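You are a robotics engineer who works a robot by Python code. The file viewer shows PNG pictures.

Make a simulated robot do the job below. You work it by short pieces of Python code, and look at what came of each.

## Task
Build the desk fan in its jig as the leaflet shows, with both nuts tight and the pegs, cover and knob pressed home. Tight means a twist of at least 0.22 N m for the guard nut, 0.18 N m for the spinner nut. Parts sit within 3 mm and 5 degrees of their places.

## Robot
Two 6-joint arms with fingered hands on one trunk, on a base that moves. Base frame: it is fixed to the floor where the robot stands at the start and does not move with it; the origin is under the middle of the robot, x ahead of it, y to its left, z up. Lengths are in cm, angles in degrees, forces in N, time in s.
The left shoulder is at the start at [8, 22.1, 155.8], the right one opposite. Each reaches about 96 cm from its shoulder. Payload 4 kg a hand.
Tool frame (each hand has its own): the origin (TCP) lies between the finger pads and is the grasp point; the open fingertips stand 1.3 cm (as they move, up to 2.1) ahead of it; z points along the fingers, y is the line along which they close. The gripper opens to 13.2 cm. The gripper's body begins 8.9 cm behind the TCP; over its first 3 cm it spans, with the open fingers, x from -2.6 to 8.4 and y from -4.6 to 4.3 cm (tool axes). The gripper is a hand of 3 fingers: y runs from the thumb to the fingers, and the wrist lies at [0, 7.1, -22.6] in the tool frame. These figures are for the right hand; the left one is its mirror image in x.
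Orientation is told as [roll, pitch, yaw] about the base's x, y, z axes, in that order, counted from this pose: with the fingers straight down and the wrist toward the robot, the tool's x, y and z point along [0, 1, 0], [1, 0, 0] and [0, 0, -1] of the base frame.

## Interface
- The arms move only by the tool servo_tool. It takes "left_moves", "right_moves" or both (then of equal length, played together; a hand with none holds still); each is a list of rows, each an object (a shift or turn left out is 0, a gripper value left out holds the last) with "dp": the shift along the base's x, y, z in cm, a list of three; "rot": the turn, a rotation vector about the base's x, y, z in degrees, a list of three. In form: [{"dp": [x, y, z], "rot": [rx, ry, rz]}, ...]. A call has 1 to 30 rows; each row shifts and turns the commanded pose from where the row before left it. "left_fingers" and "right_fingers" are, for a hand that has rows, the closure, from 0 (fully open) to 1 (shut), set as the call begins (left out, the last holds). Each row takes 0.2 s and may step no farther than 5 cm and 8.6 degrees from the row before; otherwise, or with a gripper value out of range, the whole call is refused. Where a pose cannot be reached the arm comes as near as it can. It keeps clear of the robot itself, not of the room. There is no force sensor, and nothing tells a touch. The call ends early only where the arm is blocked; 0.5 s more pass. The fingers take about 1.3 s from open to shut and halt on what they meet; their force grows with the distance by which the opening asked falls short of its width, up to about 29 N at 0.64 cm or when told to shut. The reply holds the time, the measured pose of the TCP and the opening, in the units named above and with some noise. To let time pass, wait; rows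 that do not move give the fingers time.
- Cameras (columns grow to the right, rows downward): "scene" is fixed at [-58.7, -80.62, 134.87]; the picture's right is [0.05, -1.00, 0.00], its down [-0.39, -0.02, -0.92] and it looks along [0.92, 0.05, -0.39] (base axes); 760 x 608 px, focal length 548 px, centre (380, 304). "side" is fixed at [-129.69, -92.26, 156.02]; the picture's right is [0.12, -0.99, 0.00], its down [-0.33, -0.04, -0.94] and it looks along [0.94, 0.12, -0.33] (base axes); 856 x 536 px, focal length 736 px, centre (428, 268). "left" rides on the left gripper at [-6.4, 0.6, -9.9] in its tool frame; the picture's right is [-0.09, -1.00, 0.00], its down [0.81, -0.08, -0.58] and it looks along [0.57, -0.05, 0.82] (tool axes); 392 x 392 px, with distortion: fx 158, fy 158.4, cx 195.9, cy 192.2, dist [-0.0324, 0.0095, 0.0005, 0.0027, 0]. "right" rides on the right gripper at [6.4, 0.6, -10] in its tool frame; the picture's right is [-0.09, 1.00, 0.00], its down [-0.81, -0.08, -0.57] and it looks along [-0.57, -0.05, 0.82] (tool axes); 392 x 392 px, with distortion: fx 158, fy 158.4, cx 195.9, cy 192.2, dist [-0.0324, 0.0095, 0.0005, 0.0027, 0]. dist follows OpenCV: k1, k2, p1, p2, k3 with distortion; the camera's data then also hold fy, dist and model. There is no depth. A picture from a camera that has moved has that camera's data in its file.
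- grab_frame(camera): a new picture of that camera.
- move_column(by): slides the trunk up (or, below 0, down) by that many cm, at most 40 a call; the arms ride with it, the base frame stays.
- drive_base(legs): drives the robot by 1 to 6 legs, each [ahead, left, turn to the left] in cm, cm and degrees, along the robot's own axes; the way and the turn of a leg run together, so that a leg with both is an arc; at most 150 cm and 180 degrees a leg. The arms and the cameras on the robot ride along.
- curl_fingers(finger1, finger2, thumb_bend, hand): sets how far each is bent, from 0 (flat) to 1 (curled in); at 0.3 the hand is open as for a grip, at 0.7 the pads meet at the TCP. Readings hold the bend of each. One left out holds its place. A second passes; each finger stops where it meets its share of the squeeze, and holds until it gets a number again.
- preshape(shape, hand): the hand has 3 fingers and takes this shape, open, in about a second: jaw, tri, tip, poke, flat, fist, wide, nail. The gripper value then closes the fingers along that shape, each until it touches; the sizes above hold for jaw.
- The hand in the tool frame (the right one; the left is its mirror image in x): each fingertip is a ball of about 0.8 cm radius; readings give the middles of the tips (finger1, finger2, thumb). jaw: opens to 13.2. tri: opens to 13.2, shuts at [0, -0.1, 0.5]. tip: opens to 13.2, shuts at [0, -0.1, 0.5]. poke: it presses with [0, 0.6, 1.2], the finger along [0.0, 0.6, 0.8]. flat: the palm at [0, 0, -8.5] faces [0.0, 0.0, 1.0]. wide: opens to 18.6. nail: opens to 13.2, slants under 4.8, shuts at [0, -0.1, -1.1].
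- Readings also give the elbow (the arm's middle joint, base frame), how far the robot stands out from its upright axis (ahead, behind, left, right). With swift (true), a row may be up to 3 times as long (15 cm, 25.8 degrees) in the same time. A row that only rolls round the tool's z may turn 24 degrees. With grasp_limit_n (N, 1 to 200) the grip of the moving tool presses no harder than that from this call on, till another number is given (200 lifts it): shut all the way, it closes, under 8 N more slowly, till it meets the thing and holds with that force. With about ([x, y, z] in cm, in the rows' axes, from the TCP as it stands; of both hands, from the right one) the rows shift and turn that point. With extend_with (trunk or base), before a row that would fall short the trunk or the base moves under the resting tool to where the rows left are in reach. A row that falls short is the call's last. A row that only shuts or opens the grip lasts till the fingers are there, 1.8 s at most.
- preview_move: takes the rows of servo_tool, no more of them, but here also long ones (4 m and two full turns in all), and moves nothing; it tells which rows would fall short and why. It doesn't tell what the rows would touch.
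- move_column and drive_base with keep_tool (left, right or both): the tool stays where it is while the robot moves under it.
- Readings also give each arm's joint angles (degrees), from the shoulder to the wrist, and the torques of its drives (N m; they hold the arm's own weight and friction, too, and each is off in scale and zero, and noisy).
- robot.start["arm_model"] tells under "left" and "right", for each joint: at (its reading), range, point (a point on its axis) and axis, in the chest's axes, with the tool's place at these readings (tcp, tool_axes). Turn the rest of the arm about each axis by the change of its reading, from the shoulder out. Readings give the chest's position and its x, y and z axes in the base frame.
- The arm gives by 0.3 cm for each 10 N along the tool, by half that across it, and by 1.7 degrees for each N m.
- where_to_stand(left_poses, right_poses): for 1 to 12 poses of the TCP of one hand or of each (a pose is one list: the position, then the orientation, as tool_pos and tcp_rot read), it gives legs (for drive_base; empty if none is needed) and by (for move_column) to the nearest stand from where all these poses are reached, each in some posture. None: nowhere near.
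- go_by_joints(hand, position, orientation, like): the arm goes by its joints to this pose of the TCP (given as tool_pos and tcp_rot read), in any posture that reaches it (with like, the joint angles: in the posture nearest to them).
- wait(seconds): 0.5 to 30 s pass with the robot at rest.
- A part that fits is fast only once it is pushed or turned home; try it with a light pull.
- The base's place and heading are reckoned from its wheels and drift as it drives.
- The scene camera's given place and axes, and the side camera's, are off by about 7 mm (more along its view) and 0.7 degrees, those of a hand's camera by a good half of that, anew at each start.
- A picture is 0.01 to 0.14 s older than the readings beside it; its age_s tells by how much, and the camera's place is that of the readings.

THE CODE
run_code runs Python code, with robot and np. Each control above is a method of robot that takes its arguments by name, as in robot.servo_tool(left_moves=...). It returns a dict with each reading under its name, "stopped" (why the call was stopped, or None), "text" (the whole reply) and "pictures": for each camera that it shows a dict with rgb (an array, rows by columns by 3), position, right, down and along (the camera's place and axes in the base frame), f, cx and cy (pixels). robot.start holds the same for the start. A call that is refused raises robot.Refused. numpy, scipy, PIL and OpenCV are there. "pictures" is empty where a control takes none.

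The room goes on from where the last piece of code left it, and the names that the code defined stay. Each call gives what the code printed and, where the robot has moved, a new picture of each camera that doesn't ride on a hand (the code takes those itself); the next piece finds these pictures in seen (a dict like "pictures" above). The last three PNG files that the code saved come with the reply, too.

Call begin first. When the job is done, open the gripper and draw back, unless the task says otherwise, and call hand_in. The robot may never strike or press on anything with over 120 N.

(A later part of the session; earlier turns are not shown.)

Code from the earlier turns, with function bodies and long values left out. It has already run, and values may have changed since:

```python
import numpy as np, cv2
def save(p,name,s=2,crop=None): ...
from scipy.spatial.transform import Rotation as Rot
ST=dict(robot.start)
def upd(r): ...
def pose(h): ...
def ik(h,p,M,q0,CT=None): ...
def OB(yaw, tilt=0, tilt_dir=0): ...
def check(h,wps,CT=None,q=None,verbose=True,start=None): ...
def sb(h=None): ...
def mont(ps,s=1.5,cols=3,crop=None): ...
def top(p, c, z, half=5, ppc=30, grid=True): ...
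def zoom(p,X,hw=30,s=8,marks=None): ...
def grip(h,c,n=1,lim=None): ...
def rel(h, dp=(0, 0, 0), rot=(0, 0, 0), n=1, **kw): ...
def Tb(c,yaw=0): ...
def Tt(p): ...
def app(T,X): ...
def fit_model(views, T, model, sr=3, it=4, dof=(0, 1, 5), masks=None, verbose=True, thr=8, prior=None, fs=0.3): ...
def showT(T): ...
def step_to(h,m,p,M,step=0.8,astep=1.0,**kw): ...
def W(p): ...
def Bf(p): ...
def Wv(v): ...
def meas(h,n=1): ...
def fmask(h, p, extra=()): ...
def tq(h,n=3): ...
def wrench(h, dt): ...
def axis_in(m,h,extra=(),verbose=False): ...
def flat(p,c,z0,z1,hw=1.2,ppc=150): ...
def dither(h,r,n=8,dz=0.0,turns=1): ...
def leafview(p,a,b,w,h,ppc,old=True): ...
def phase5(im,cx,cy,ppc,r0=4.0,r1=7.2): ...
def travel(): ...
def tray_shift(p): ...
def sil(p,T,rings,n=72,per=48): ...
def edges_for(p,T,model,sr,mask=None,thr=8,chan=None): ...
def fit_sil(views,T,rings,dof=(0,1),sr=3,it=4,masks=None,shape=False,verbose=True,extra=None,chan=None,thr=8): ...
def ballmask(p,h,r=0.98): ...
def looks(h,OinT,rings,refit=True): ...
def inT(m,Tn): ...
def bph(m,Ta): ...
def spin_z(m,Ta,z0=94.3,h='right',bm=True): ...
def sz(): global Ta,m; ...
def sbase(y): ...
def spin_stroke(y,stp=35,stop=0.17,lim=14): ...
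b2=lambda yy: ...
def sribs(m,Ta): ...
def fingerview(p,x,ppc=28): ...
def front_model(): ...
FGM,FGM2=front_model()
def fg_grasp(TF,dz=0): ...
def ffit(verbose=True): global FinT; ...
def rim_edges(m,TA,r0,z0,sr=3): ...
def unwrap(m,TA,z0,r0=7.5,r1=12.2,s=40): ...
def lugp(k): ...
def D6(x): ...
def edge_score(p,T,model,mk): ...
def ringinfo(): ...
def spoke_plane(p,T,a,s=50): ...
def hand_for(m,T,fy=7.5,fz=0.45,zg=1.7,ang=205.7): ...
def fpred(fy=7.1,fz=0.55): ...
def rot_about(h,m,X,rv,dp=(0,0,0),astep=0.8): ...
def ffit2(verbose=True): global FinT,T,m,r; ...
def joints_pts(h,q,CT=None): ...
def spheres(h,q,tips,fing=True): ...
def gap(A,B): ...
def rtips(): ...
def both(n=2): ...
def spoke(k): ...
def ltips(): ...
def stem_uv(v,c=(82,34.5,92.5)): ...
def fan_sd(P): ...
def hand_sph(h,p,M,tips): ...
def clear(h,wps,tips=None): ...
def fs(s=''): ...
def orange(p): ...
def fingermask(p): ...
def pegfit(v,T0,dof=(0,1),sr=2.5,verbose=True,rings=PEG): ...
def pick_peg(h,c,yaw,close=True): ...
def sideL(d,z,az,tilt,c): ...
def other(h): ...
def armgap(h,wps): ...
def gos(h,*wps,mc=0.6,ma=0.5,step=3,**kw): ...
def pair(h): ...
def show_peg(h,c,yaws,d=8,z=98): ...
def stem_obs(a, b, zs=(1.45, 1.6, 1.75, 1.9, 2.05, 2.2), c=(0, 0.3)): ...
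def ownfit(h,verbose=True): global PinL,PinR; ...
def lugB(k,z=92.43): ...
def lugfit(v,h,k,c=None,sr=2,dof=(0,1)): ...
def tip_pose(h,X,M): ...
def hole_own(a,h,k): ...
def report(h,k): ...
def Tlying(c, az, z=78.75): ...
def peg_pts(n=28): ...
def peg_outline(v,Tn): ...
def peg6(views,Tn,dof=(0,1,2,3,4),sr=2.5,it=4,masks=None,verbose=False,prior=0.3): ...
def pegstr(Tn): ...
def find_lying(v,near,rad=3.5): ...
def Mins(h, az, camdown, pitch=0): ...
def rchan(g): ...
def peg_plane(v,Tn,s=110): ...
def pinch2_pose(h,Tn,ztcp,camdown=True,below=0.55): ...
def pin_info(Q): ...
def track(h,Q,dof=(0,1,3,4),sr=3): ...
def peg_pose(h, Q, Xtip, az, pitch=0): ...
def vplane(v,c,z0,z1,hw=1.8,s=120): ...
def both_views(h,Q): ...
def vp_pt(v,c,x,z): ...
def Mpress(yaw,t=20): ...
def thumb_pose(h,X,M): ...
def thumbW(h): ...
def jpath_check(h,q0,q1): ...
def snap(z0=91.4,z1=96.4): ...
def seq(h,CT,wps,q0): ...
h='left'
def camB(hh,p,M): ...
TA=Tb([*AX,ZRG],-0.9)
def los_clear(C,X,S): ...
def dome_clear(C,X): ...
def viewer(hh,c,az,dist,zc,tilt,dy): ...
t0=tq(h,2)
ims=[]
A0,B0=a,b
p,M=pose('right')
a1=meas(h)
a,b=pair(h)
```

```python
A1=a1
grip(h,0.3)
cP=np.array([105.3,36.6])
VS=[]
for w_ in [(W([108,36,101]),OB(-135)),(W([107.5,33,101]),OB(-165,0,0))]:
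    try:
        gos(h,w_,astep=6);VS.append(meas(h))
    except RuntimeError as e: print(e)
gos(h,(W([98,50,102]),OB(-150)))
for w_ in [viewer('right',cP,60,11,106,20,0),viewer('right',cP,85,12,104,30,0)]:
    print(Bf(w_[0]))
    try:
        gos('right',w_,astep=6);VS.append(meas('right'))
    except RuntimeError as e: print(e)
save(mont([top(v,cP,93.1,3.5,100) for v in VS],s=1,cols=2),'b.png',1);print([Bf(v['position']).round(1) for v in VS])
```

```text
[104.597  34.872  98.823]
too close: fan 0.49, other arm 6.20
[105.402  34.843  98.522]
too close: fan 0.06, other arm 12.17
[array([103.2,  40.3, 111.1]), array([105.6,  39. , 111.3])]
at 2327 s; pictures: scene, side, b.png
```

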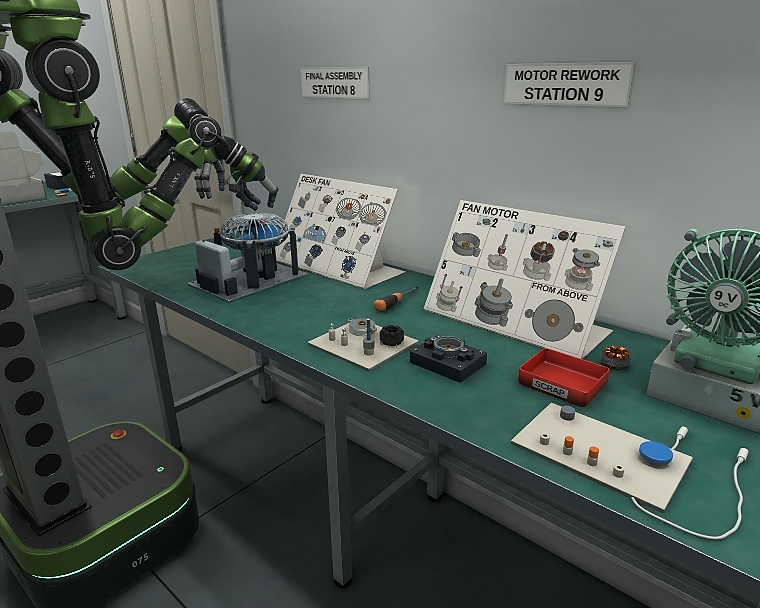

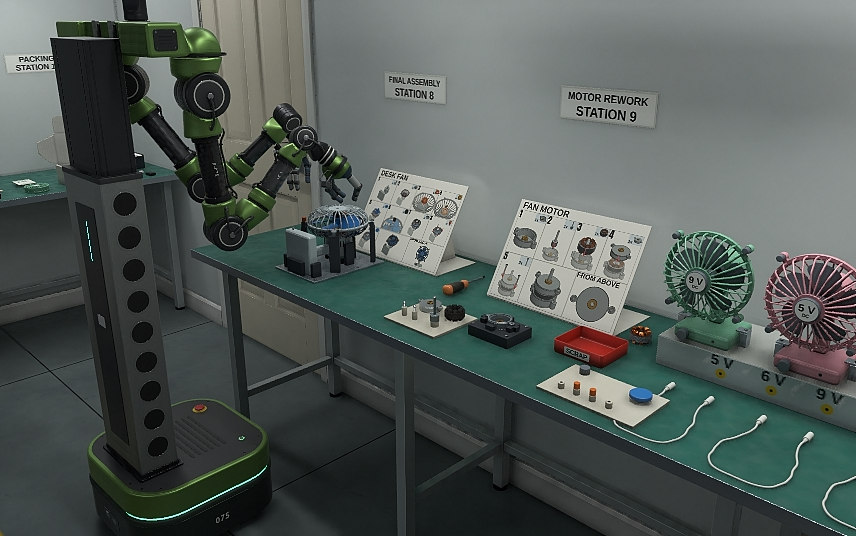

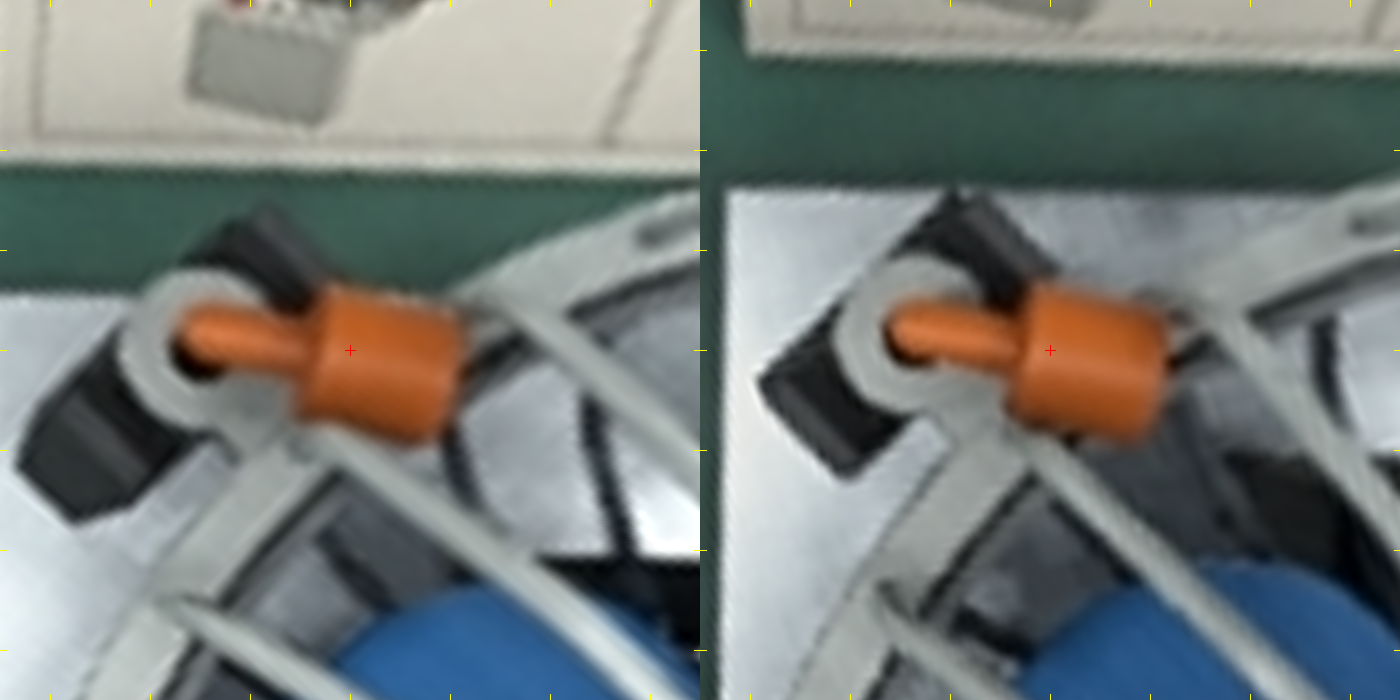

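```python
TP=Tlying([105.2,36.25],83,93.1)
for v in VS:
    T_=peg6([v],TP,dof=(0,2,4),sr=3,verbose=True);Tg=fit_model([v],TA,FGM2,sr=2.5,dof=(0,1,2,5),masks=[fmask('left',v)]);
T_=peg6(VS+[A1,B0],TP,dof=(0,1,2,3,4),sr=3,verbose=True);print('tip',Bf(app(T_,np.array([[0,0,-2.7]]))[0]))
save(np.hstack([zoom(v,T_[:3,3]-1.2*T_[:3,2],22,9,app(T_,peg_outline(v,T_)[:,:3])) for v in VS+[A1,B0]]),'b.png',1)
gos('right',(W([90,12,103]),OB(120)))
II=[]
for shp in('tip','nail'):
    upd(robot.preshape(shape=shp,hand='right'))
    for c in(0.8,0.9,0.96):
        grip('right',c,lim=6);v=meas('right');print(shp,c,ST['right_fingertips'],ST['right_opening'] if 'right_opening' in ST else '');II.append(v['rgb'][110:270,110:290])
    grip('right',0.3)
upd(robot.preshape(shape='jaw',hand='right'));grip('right',0.8,lim=200)
save(mont(II,s=3,cols=3),'a.png',1)
```

```text
peg head centre [105.15  36.3   93.1 ] stem az 78.0 el 0.0 n 63 med 0.31
fit (array([97.55, 30.36, 91.87]), array([ 0.  ,  0.  , -0.82])) n 196 med 0.29
peg head centre [105.18  36.19  93.1 ] stem az 78.0 el 0.0 n 64 med 0.39
fit (array([97.61, 30.27, 91.92]), array([ 0.  ,  0.  , -0.83])) n 276 med 0.27
peg head centre [105.16  36.26  92.98] stem az 77.6 el 1.4 n 190 med 0.45
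tip [105.602  38.28   93.03 ]
tip 0.8 [[1.21, 2.07, 0.59], [-1.15, 2.07, 0.53], [0.03, -2.24, 0.34]] 2.57
tip 0.9 [[1.24, 1.42, 0.55], [-1.21, 1.39, 0.43], [0.02, -1.48, 0.38]] 1.35
tip 0.96 [[1.2, 1.12, 0.62], [-1.26, 1.02, 0.52], [0.0, -1.19, 0.42]] 0.48
nail 0.8 [[1.21, 2.14, -1.1], [-1.2, 2.15, -1.09], [0.0, -2.21, -1.23]] 2.64
nail 0.9 [[1.16, 1.49, -1.14], [-1.2, 1.55, -1.1], [0.01, -1.5, -1.17]] 1.32
nail 0.96 [[1.18, 1.18, -1.06], [-1.15, 0.93, -1.04], [-0.07, -1.07, -1.18]] 0.55
at 2350 s; pictures: scene, side, b.png, a.png
```

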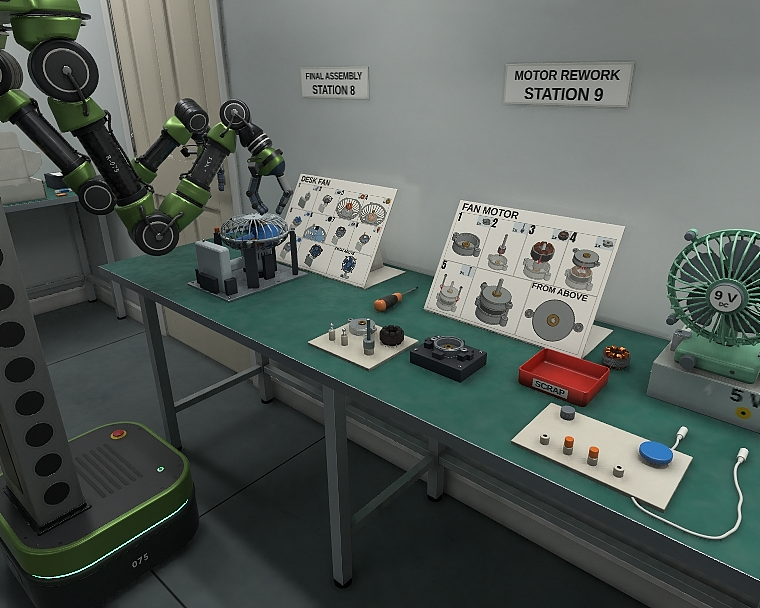

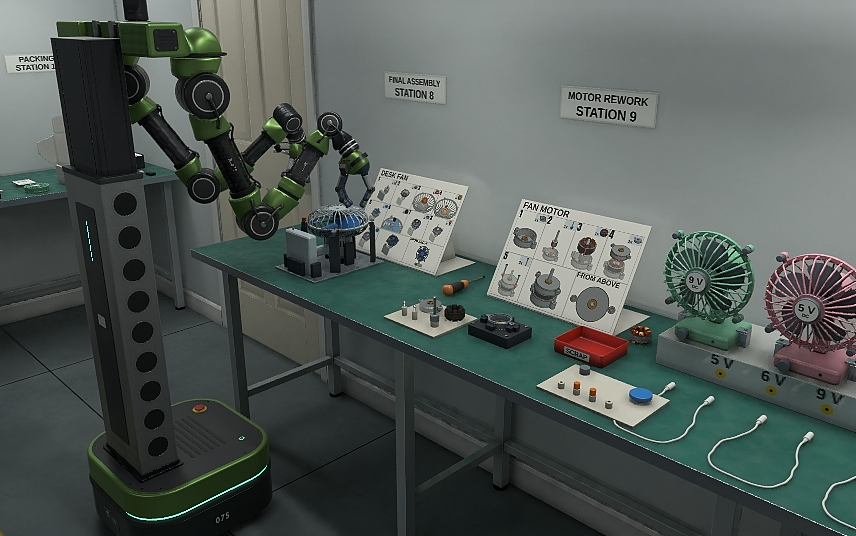

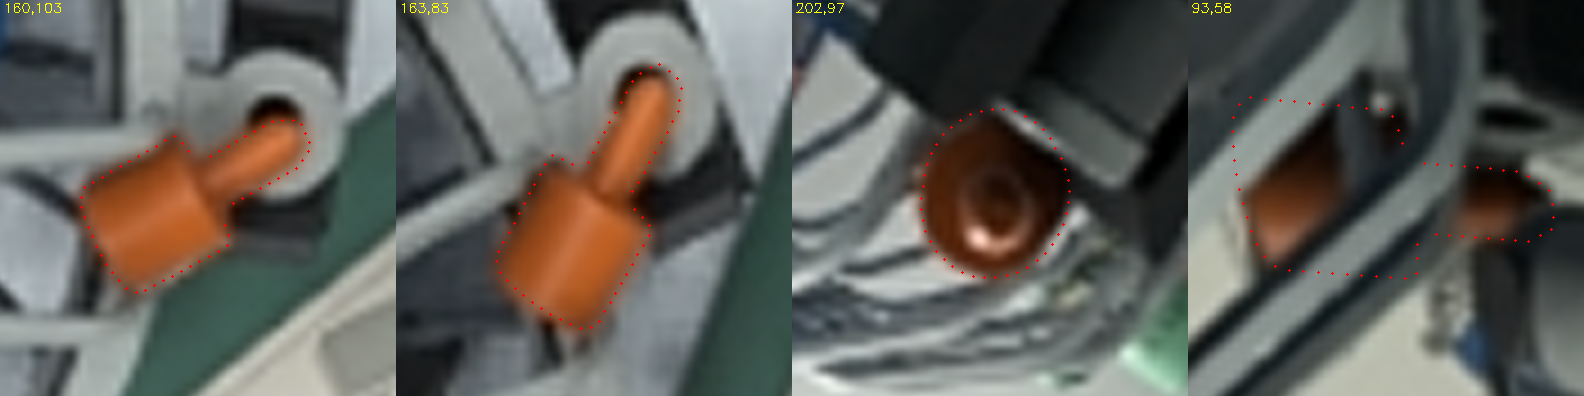

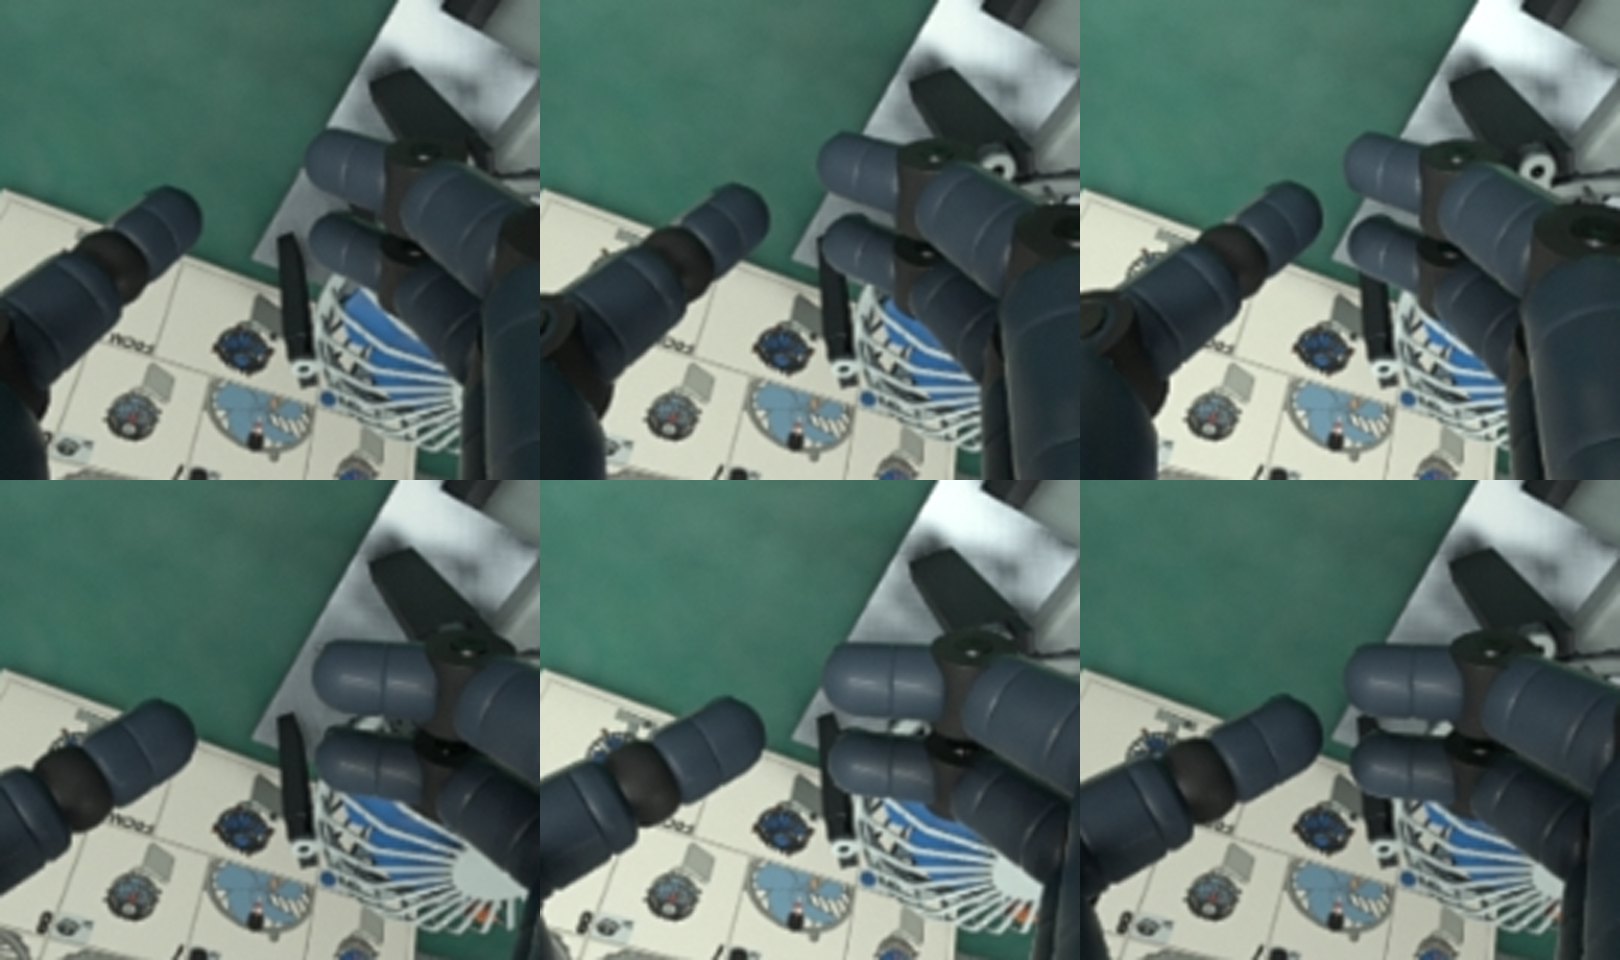

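```python
h='right';grip(h,0.85,lim=4);print({k_:v for k_,v in ST.items() if 'bend' in k_ or 'curl' in k_},ST['right_fingertips'])
II=[]
for f1,th in[(0.66,0.66),(0.70,0.66),(0.70,0.70),(0.71,0.71),(0.72,0.72)]:
    r=upd(robot.curl_fingers(finger1=f1,finger2=0.62,thumb_bend=th,hand=h));v=meas(h);tp=np.array(ST['right_fingertips'])
    print(f1,th,tp.tolist(),'d',np.linalg.norm(tp[0]-tp[2]).round(2),{k_:v_ for k_,v_ in ST.items() if k_.startswith('right') and 'bend' in k_});II.append(v['rgb'][120:240,130:270])
    if np.linalg.norm(tp[0]-tp[2])<1.8: break
print(r['text'])
grip(h,0.8,lim=4)
save(mont(II,s=4,cols=3),'a.png',1)
```

```text
{'left_bend': [0.42, 0.42, 0.42], 'right_bend': [0.64, 0.64, 0.64]} [[1.22, 1.77, 0.47], [-1.21, 1.82, 0.48], [0.07, -1.85, 0.33]]
0.66 0.66 [[1.22, 1.45, 0.49], [-1.23, 2.06, 0.41], [0.07, -1.57, 0.37]] d 3.23 {'right_bend': [0.66, 0.62, 0.66]}
0.7 0.66 [[1.22, 0.78, 0.46], [-1.23, 2.06, 0.41], [0.07, -1.57, 0.37]] d 2.62 {'right_bend': [0.7, 0.62, 0.66]}
0.7 0.7 [[1.22, 0.78, 0.46], [-1.23, 2.06, 0.41], [0.01, -0.87, 0.36]] d 2.05 {'right_bend': [0.7, 0.62, 0.7]}
0.71 0.71 [[1.18, 0.72, 0.42], [-1.23, 2.06, 0.41], [0.03, -0.81, 0.32]] d 1.92 {'right_bend': [0.71, 0.62, 0.71]}
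0.72 0.72 [[1.22, 0.52, 0.35], [-1.23, 2.06, 0.41], [0.02, -0.59, 0.3]] d 1.64 {'right_bend': [0.71, 0.62, 0.7]}
t: 2358.8
left_tool_pos: [107.99, -23.58, 102.01]
left_tcp_rot: [0.0, 0.1, 169.0]
left_opening: 9.22
left_shape: jaw
left_bend: [0.42, 0.42, 0.42]
left_fingertips: [[-1.21, 5.39, 0.49], [1.18, 5.39, 0.5], [-0.11, -5.59, 0.48]]
left_joint angles: [-32.6, 25.2, 0.0, 108.0, -36.7, -107.7, -137.2]
left_joint torques: [0.27, 16.54, -0.13, 5.52, -0.46, 0.32, -0.01]
left_elbow: [92.96, 4.52, 103.69]
right_tool_pos: [77.28, -47.15, 102.94]
right_tcp_rot: [-0.1, 0.0, 79.2]
right_opening: 0.11
right_shape: fingers
right_bend: [0.71, 0.62, 0.7]
right_fingertips: [[1.22, 0.52, 0.35], [-1.23, 2.06, 0.41], [0.02, -0.59, 0.3]]
right_joint angles: [15.4, 12.8, 0.0, 130.3, -28.7, -109.7, -153.4]
right_joint torques: [0.14, 11.32, -2.22, 5.28, -0.11, 0.38, -0.19]
right_elbow: [65.2, -20.65, 100.37]
trunk travel left (down, up): [-61.3, 22.7]
robot x, y, heading: [67.25, 11.57, -41.1]
stands out: [61.2, 29.0, 31.8, 42.9]
chest position: [67.17, 11.33, 136.34]
chest axes: [[0.7572, -0.6532, -0.0024], [0.6532, 0.7572, 0.001], [0.0012, -0.0023, 1.0]]
at 2360 s; pictures: scene, side, a.png
```

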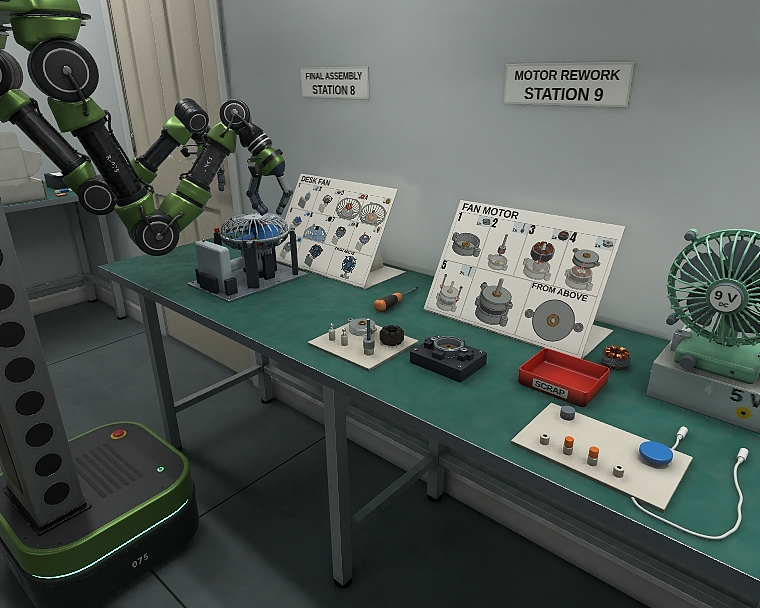

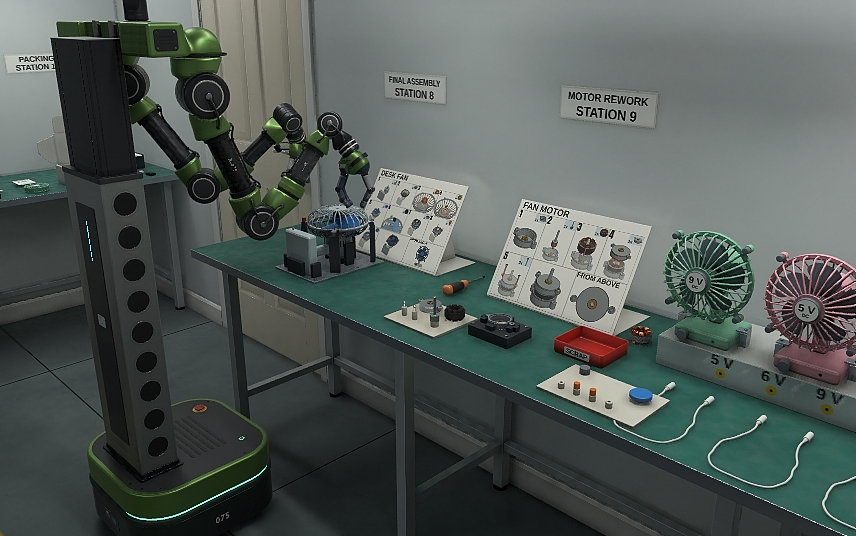

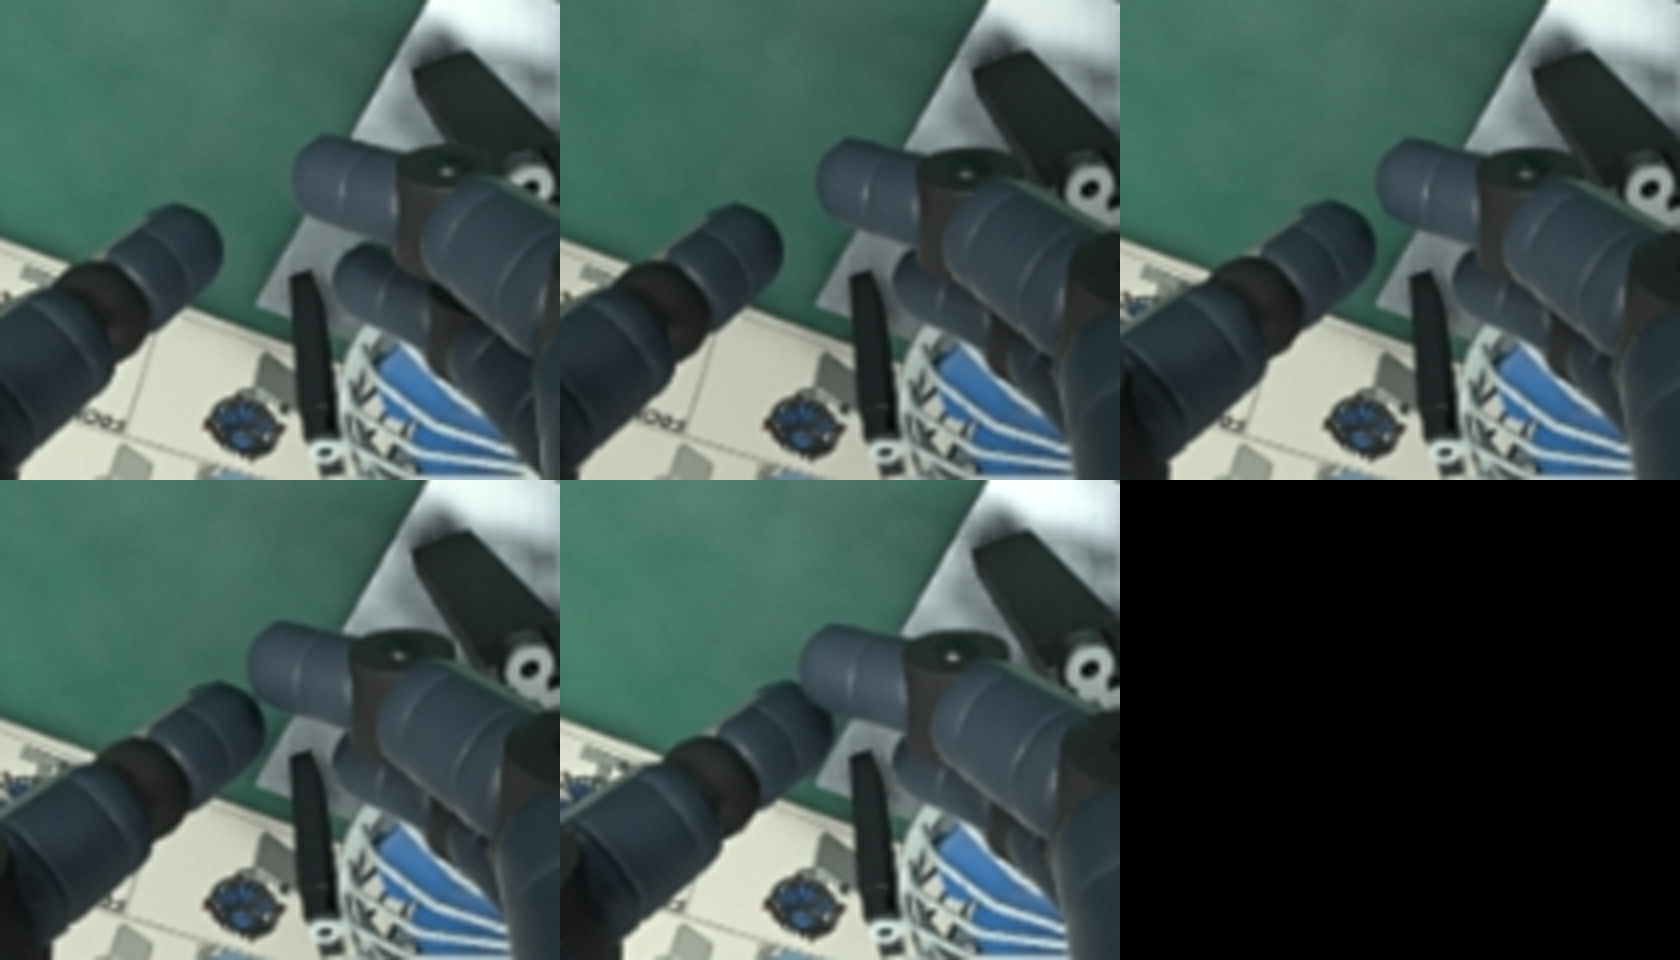

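```python
TPg=T_.copy()   # peg pose as seen by the left camera
TGl=Tb([97.58,30.32,91.9],-0.82);PinG=np.linalg.inv(TGl)@TPg
Xp=app(TPg,np.array([[0,0,-2.15]]))[0];print(Bf(Xp))
Ms=OB(127)@Rot.from_rotvec([-1.5,0,0],degrees=True).as_matrix()
PP=np.array([0.6,-0.03,0.42])
def spose(X,dz): return X+[0,0,dz]-Ms@PP,Ms
print('balls',[ (Ms@(np.array(t)-PP))[2].round(2) for t in([1.2,0.85,0.47],[0,-0.9,0.37])])
gos('left',(W([86,76,98]),OB(-150)))
wr=[(W([98,28,102]),OB(125)),spose(Xp,5),spose(Xp,0.25),spose(Xp+Wv([0.4,2,0]),2),(W([103,47,93]),Ms),(W([100,53,80.2]),Ms)]
print(check('right',wr),armgap('right',wr))
q=np.array(ST['right_joint angles'],float)
for w_ in wr:
    q,e,mg=ik('right',*w_,q);S=spheres('right',q,ST['right_fingertips']);B=np.array([Bf(x) for x in S[:,:3]]);d=fan_sd(B)-S[:,3];print(d.min().round(2),d[:-36].min().round(2),(B[:-36,2]-S[:-36,3]).min().round(1))
gos('right',wr[0],spose(Xp,5));upd(robot.curl_fingers(finger1=0.67,finger2=0.62,thumb_bend=0.665,hand='right'))
gos('right',spose(Xp,3),step=1)
def stemfit(a,T0):
    Tg=fit_model([a],TA,FGM2,sr=2.5,dof=(0,1,2,5),masks=[fmask('right',a)],verbose=False)
    Tn=Tg@PinG if T0 is None else T0
    Tn=peg6([a],Tn,dof=(0,2,4),sr=2.5,masks=[ballmask(a,'right',0.85)],verbose=True);showT(Tg)
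    X=app(Tn,np.array([[0,0,-2.15]]))[0];print('pinch pt in tool',app(np.linalg.inv(Tt(a)),X[None])[0].round(2),'by guard',app(np.linalg.inv(Tt(a))@Tg@PinG,np.array([[0,0,-2.15]]))[0].round(2),ST['right_fingertips']);return Tg,Tn,X
a=meas('right');Tg,Tn,X=stemfit(a,None)
save(np.hstack([cv2.resize(a['rgb'],(800,800),interpolation=cv2.INTER_CUBIC),zoom(a,X,40,10,app(Tn,peg_outline(a,Tn)[:,:3]))]),'a.png',1)
```

```text
[105.484  37.743  93.017]
balls [np.float64(-0.03), np.float64(0.03)]
[  -8.   20.    0.  116.  -37. -110. -139.] 0.0 5
[ -17.   30.    0.   93.  -37. -104. -126.] 0.0 11
[ -17.   27.    0.   89.  -36.  -99. -122.] 0.0 16
[ -19.   29.    0.   88.  -37. -101. -121.] 0.0 14
[ -27.   28.    0.   87.  -39. -103. -113.] 0.0 12
[-34.  25.   0.  69. -38. -92. -95.] 0.0 23
(np.float64(3.843479996163379e-12), np.float64(4.581426316095502)) 12.616367927168493
3.55 9.65 97.3
2.6 9.65 100.6
-0.52 5.5 99.5
1.25 7.46 100.4
3.72 7.1 99.7
6.41 6.41 87.8
peg head centre [105.06  36.38  93.06] stem az 76.7 el 1.4 n 56 med 0.56
pinch pt in tool [0.41 0.1  3.53] by guard [0.49 0.1  3.53] [[1.17, 1.29, 0.48], [-1.23, 2.06, 0.41], [-0.04, -1.56, 0.33]]
at 2369 s; pictures: scene, side, a.png
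```

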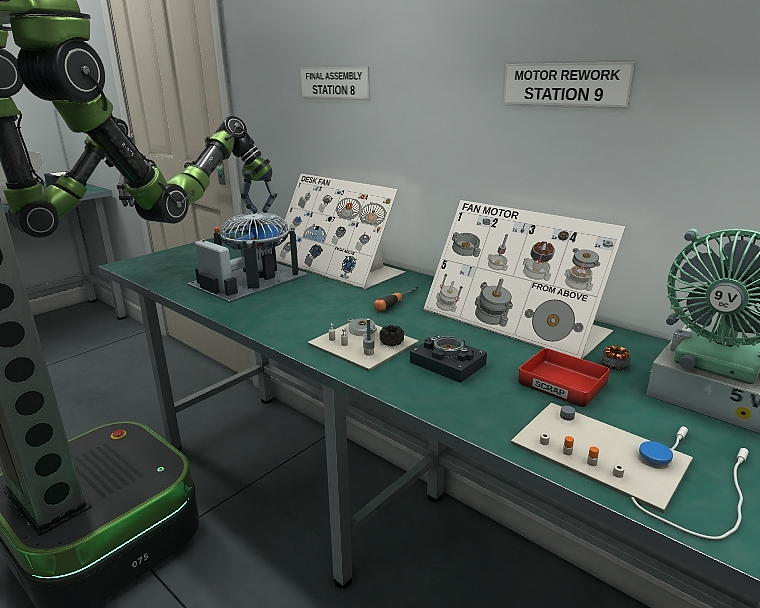

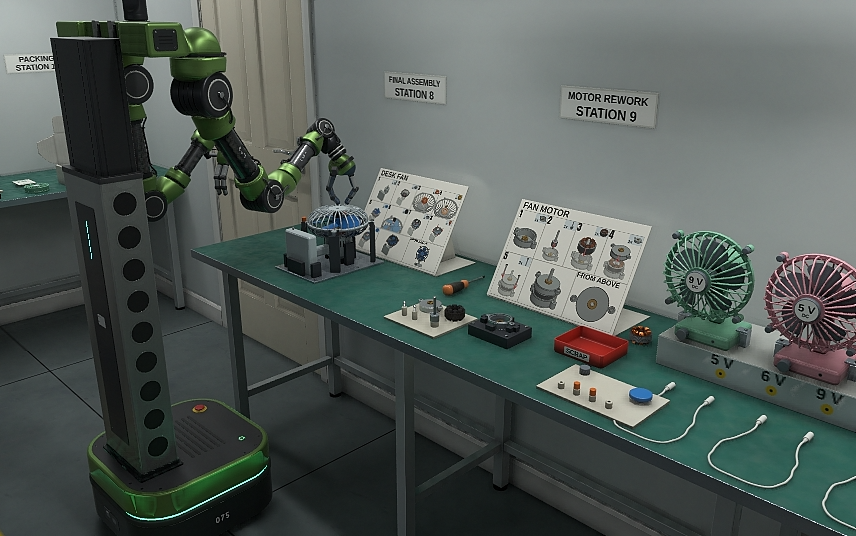

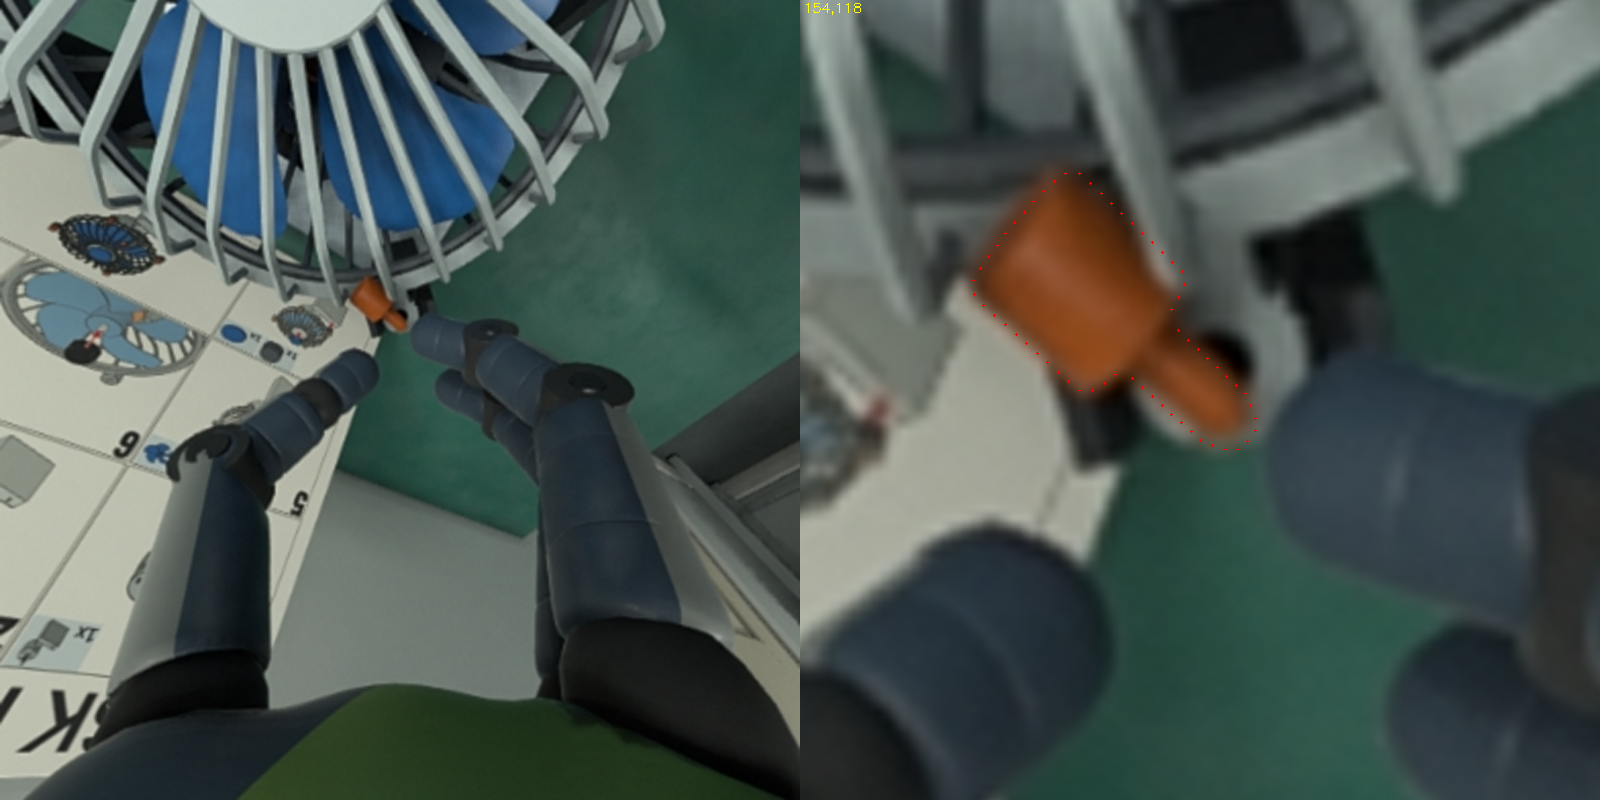

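```python
h='right'
Ms=OB(131)@Rot.from_rotvec([-1.5,0,0],degrees=True).as_matrix()
PZ=np.array([[0,0,-2.2]])
def stemfit(a):
    Tg=fit_model([a],TA,FGM2,sr=2.5,dof=(0,1,2,5),masks=[fmask('right',a)],verbose=False)
    Tn=peg6([a],Tg@PinG,dof=(0,2,4),sr=2,masks=[ballmask(a,'right',0.85)],verbose=True)
    X=app(Tn,PZ)[0];Xg=app(Tg@PinG,PZ)[0];Ti=np.linalg.inv(Tt(a));print('guard',Bf(Tg[:3,3]).round(2),'pinch pt in tool',app(Ti,X[None])[0].round(2),'by guard',app(Ti,Xg[None])[0].round(2),ST['right_fingertips']);return Tg,Tn,(X+Xg)/2
upd(robot.curl_fingers(finger1=0.675,finger2=0.62,thumb_bend=0.675,hand='right'))
a=meas(h);Tg,Tn,X=stemfit(a);II=[]
for dz in(2.0,1.2):
    step_to(h,a,*spose(X,dz),step=0.6,astep=2);a=meas(h);Tg,Tn,X=stemfit(a);II.append(zoom(a,X,40,10,app(Tn,peg_outline(a,Tn)[:,:3])))
t0=tq(h)
save(np.hstack(II),'a.png',1)
```

```text
peg head centre [104.97  36.4   93.06] stem az 74.1 el 1.4 n 52 med 0.4
guard [97.45 30.38 91.98] pinch pt in tool [0.39 0.15 3.53] by guard [0.46 0.13 3.53] [[1.17, 1.29, 0.48], [-1.23, 2.06, 0.41], [-0.06, -1.39, 0.45]]
peg head centre [105.17  36.36  93.03] stem az 78.3 el 1.4 n 60 med 0.23
guard [97.49 30.43 91.95] pinch pt in tool [ 0.57 -0.07  2.37] by guard [ 0.62 -0.02  2.37] [[1.17, 1.29, 0.48], [-1.23, 2.06, 0.41], [-0.06, -1.39, 0.45]]
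peg head centre [105.12  36.3   92.96] stem az 79.0 el 1.4 n 58 med 0.42
guard [97.47 30.37 91.88] pinch pt in tool [ 0.58 -0.12  1.63] by guard [ 0.59 -0.12  1.63] [[1.17, 1.29, 0.48], [-1.23, 2.06, 0.41], [-0.06, -1.39, 0.45]]
at 2374 s; pictures: scene, side, a.png
```

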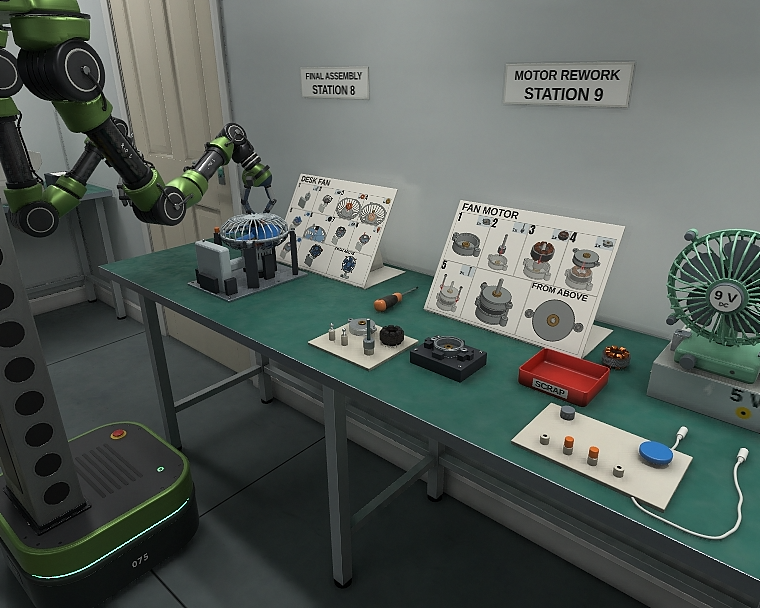

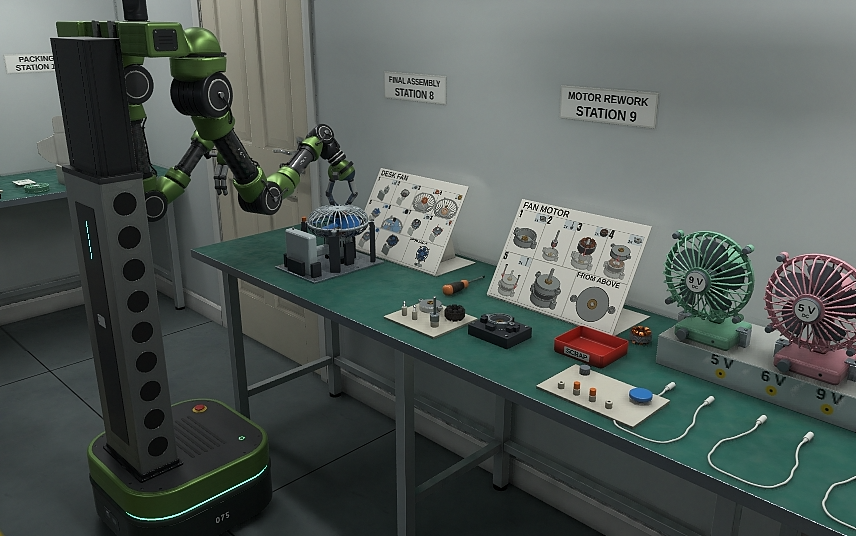

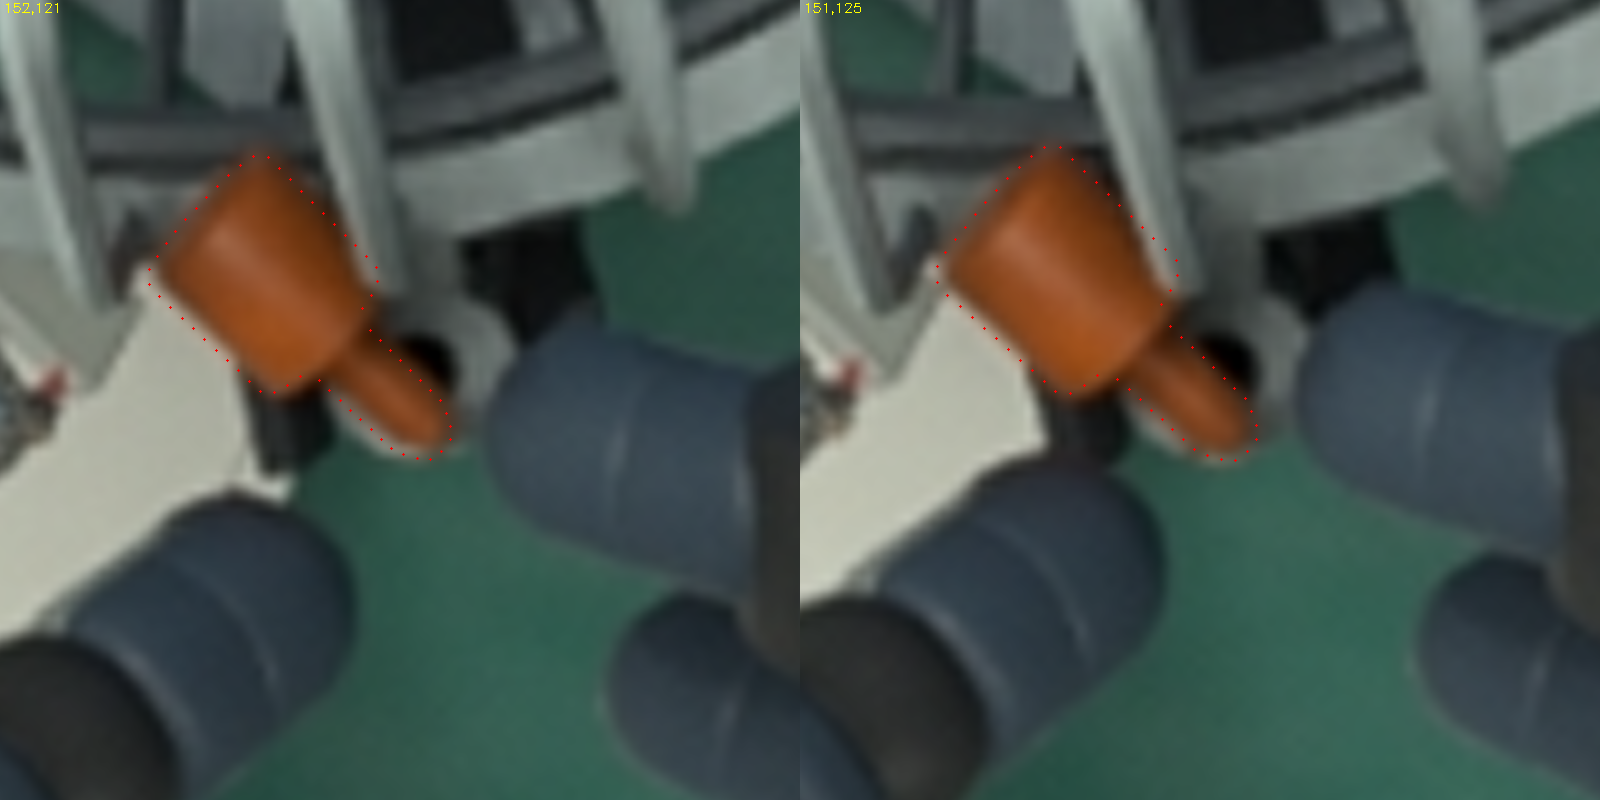

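```python
def ballrings(a,hh,R=0.78):
    out=[]
    for t in ST[hh+'_fingertips']:
        X_=app(Tt(a),np.array([t]))[0];d=X_-a['position'];d/=np.linalg.norm(d);e1=np.cross(d,[0,0,1.]);e1/=np.linalg.norm(e1);e2=np.cross(d,e1)
        out+=[X_+R*(np.cos(t_)*e1+np.sin(t_)*e2) for t_ in np.linspace(0,6.28,24)]
    return np.array(out)
II=[]
for dz in(0.75,0.48,0.3,0.18):
    step_to(h,a,*spose(X,dz),step=0.3,astep=2);F=wrench(h,tq(h)-t0);a=meas(h);Tg,Tn,X=stemfit(a);print(dz,F)
    II.append(zoom(a,X,40,10,np.r_[app(Tn,peg_outline(a,Tn)[:,:3]),ballrings(a,h)]))
    if F[2]>1.2: break
save(np.hstack(II[-2:]),'a.png',1)
```

```text
peg head centre [105.12  36.33  92.98] stem az 78.1 el 1.4 n 56 med 0.34
guard [97.46 30.38 91.9 ] pinch pt in tool [0.6  0.06 1.15] by guard [0.66 0.04 1.16] [[1.17, 1.29, 0.48], [-1.23, 2.06, 0.41], [-0.06, -1.39, 0.45]]
0.75 [-0.3  -0.04  0.38  0.02]
peg head centre [105.07  36.4   93.08] stem az 79.7 el 1.4 n 52 med 0.42
guard [97.42 30.42 92.  ] pinch pt in tool [ 0.54 -0.03  0.8 ] by guard [ 0.58 -0.05  0.8 ] [[1.17, 1.29, 0.48], [-1.23, 2.06, 0.41], [0.0, -1.43, 0.37]]
0.48 [ 1.32 -1.36  0.72  0.09]
peg head centre [105.12  36.37  93.08] stem az 80.3 el 1.4 n 54 med 0.37
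guard [97.48 30.4  92.  ] pinch pt in tool [ 0.59 -0.02  0.78] by guard [ 0.61 -0.03  0.78] [[1.26, 1.2, 0.55], [-1.23, 2.06, 0.41], [-0.03, -1.35, 0.47]]
0.3 [ 1.65 -2.54  1.32 -0.  ]
at 2383 s; pictures: scene, side, a.png
```

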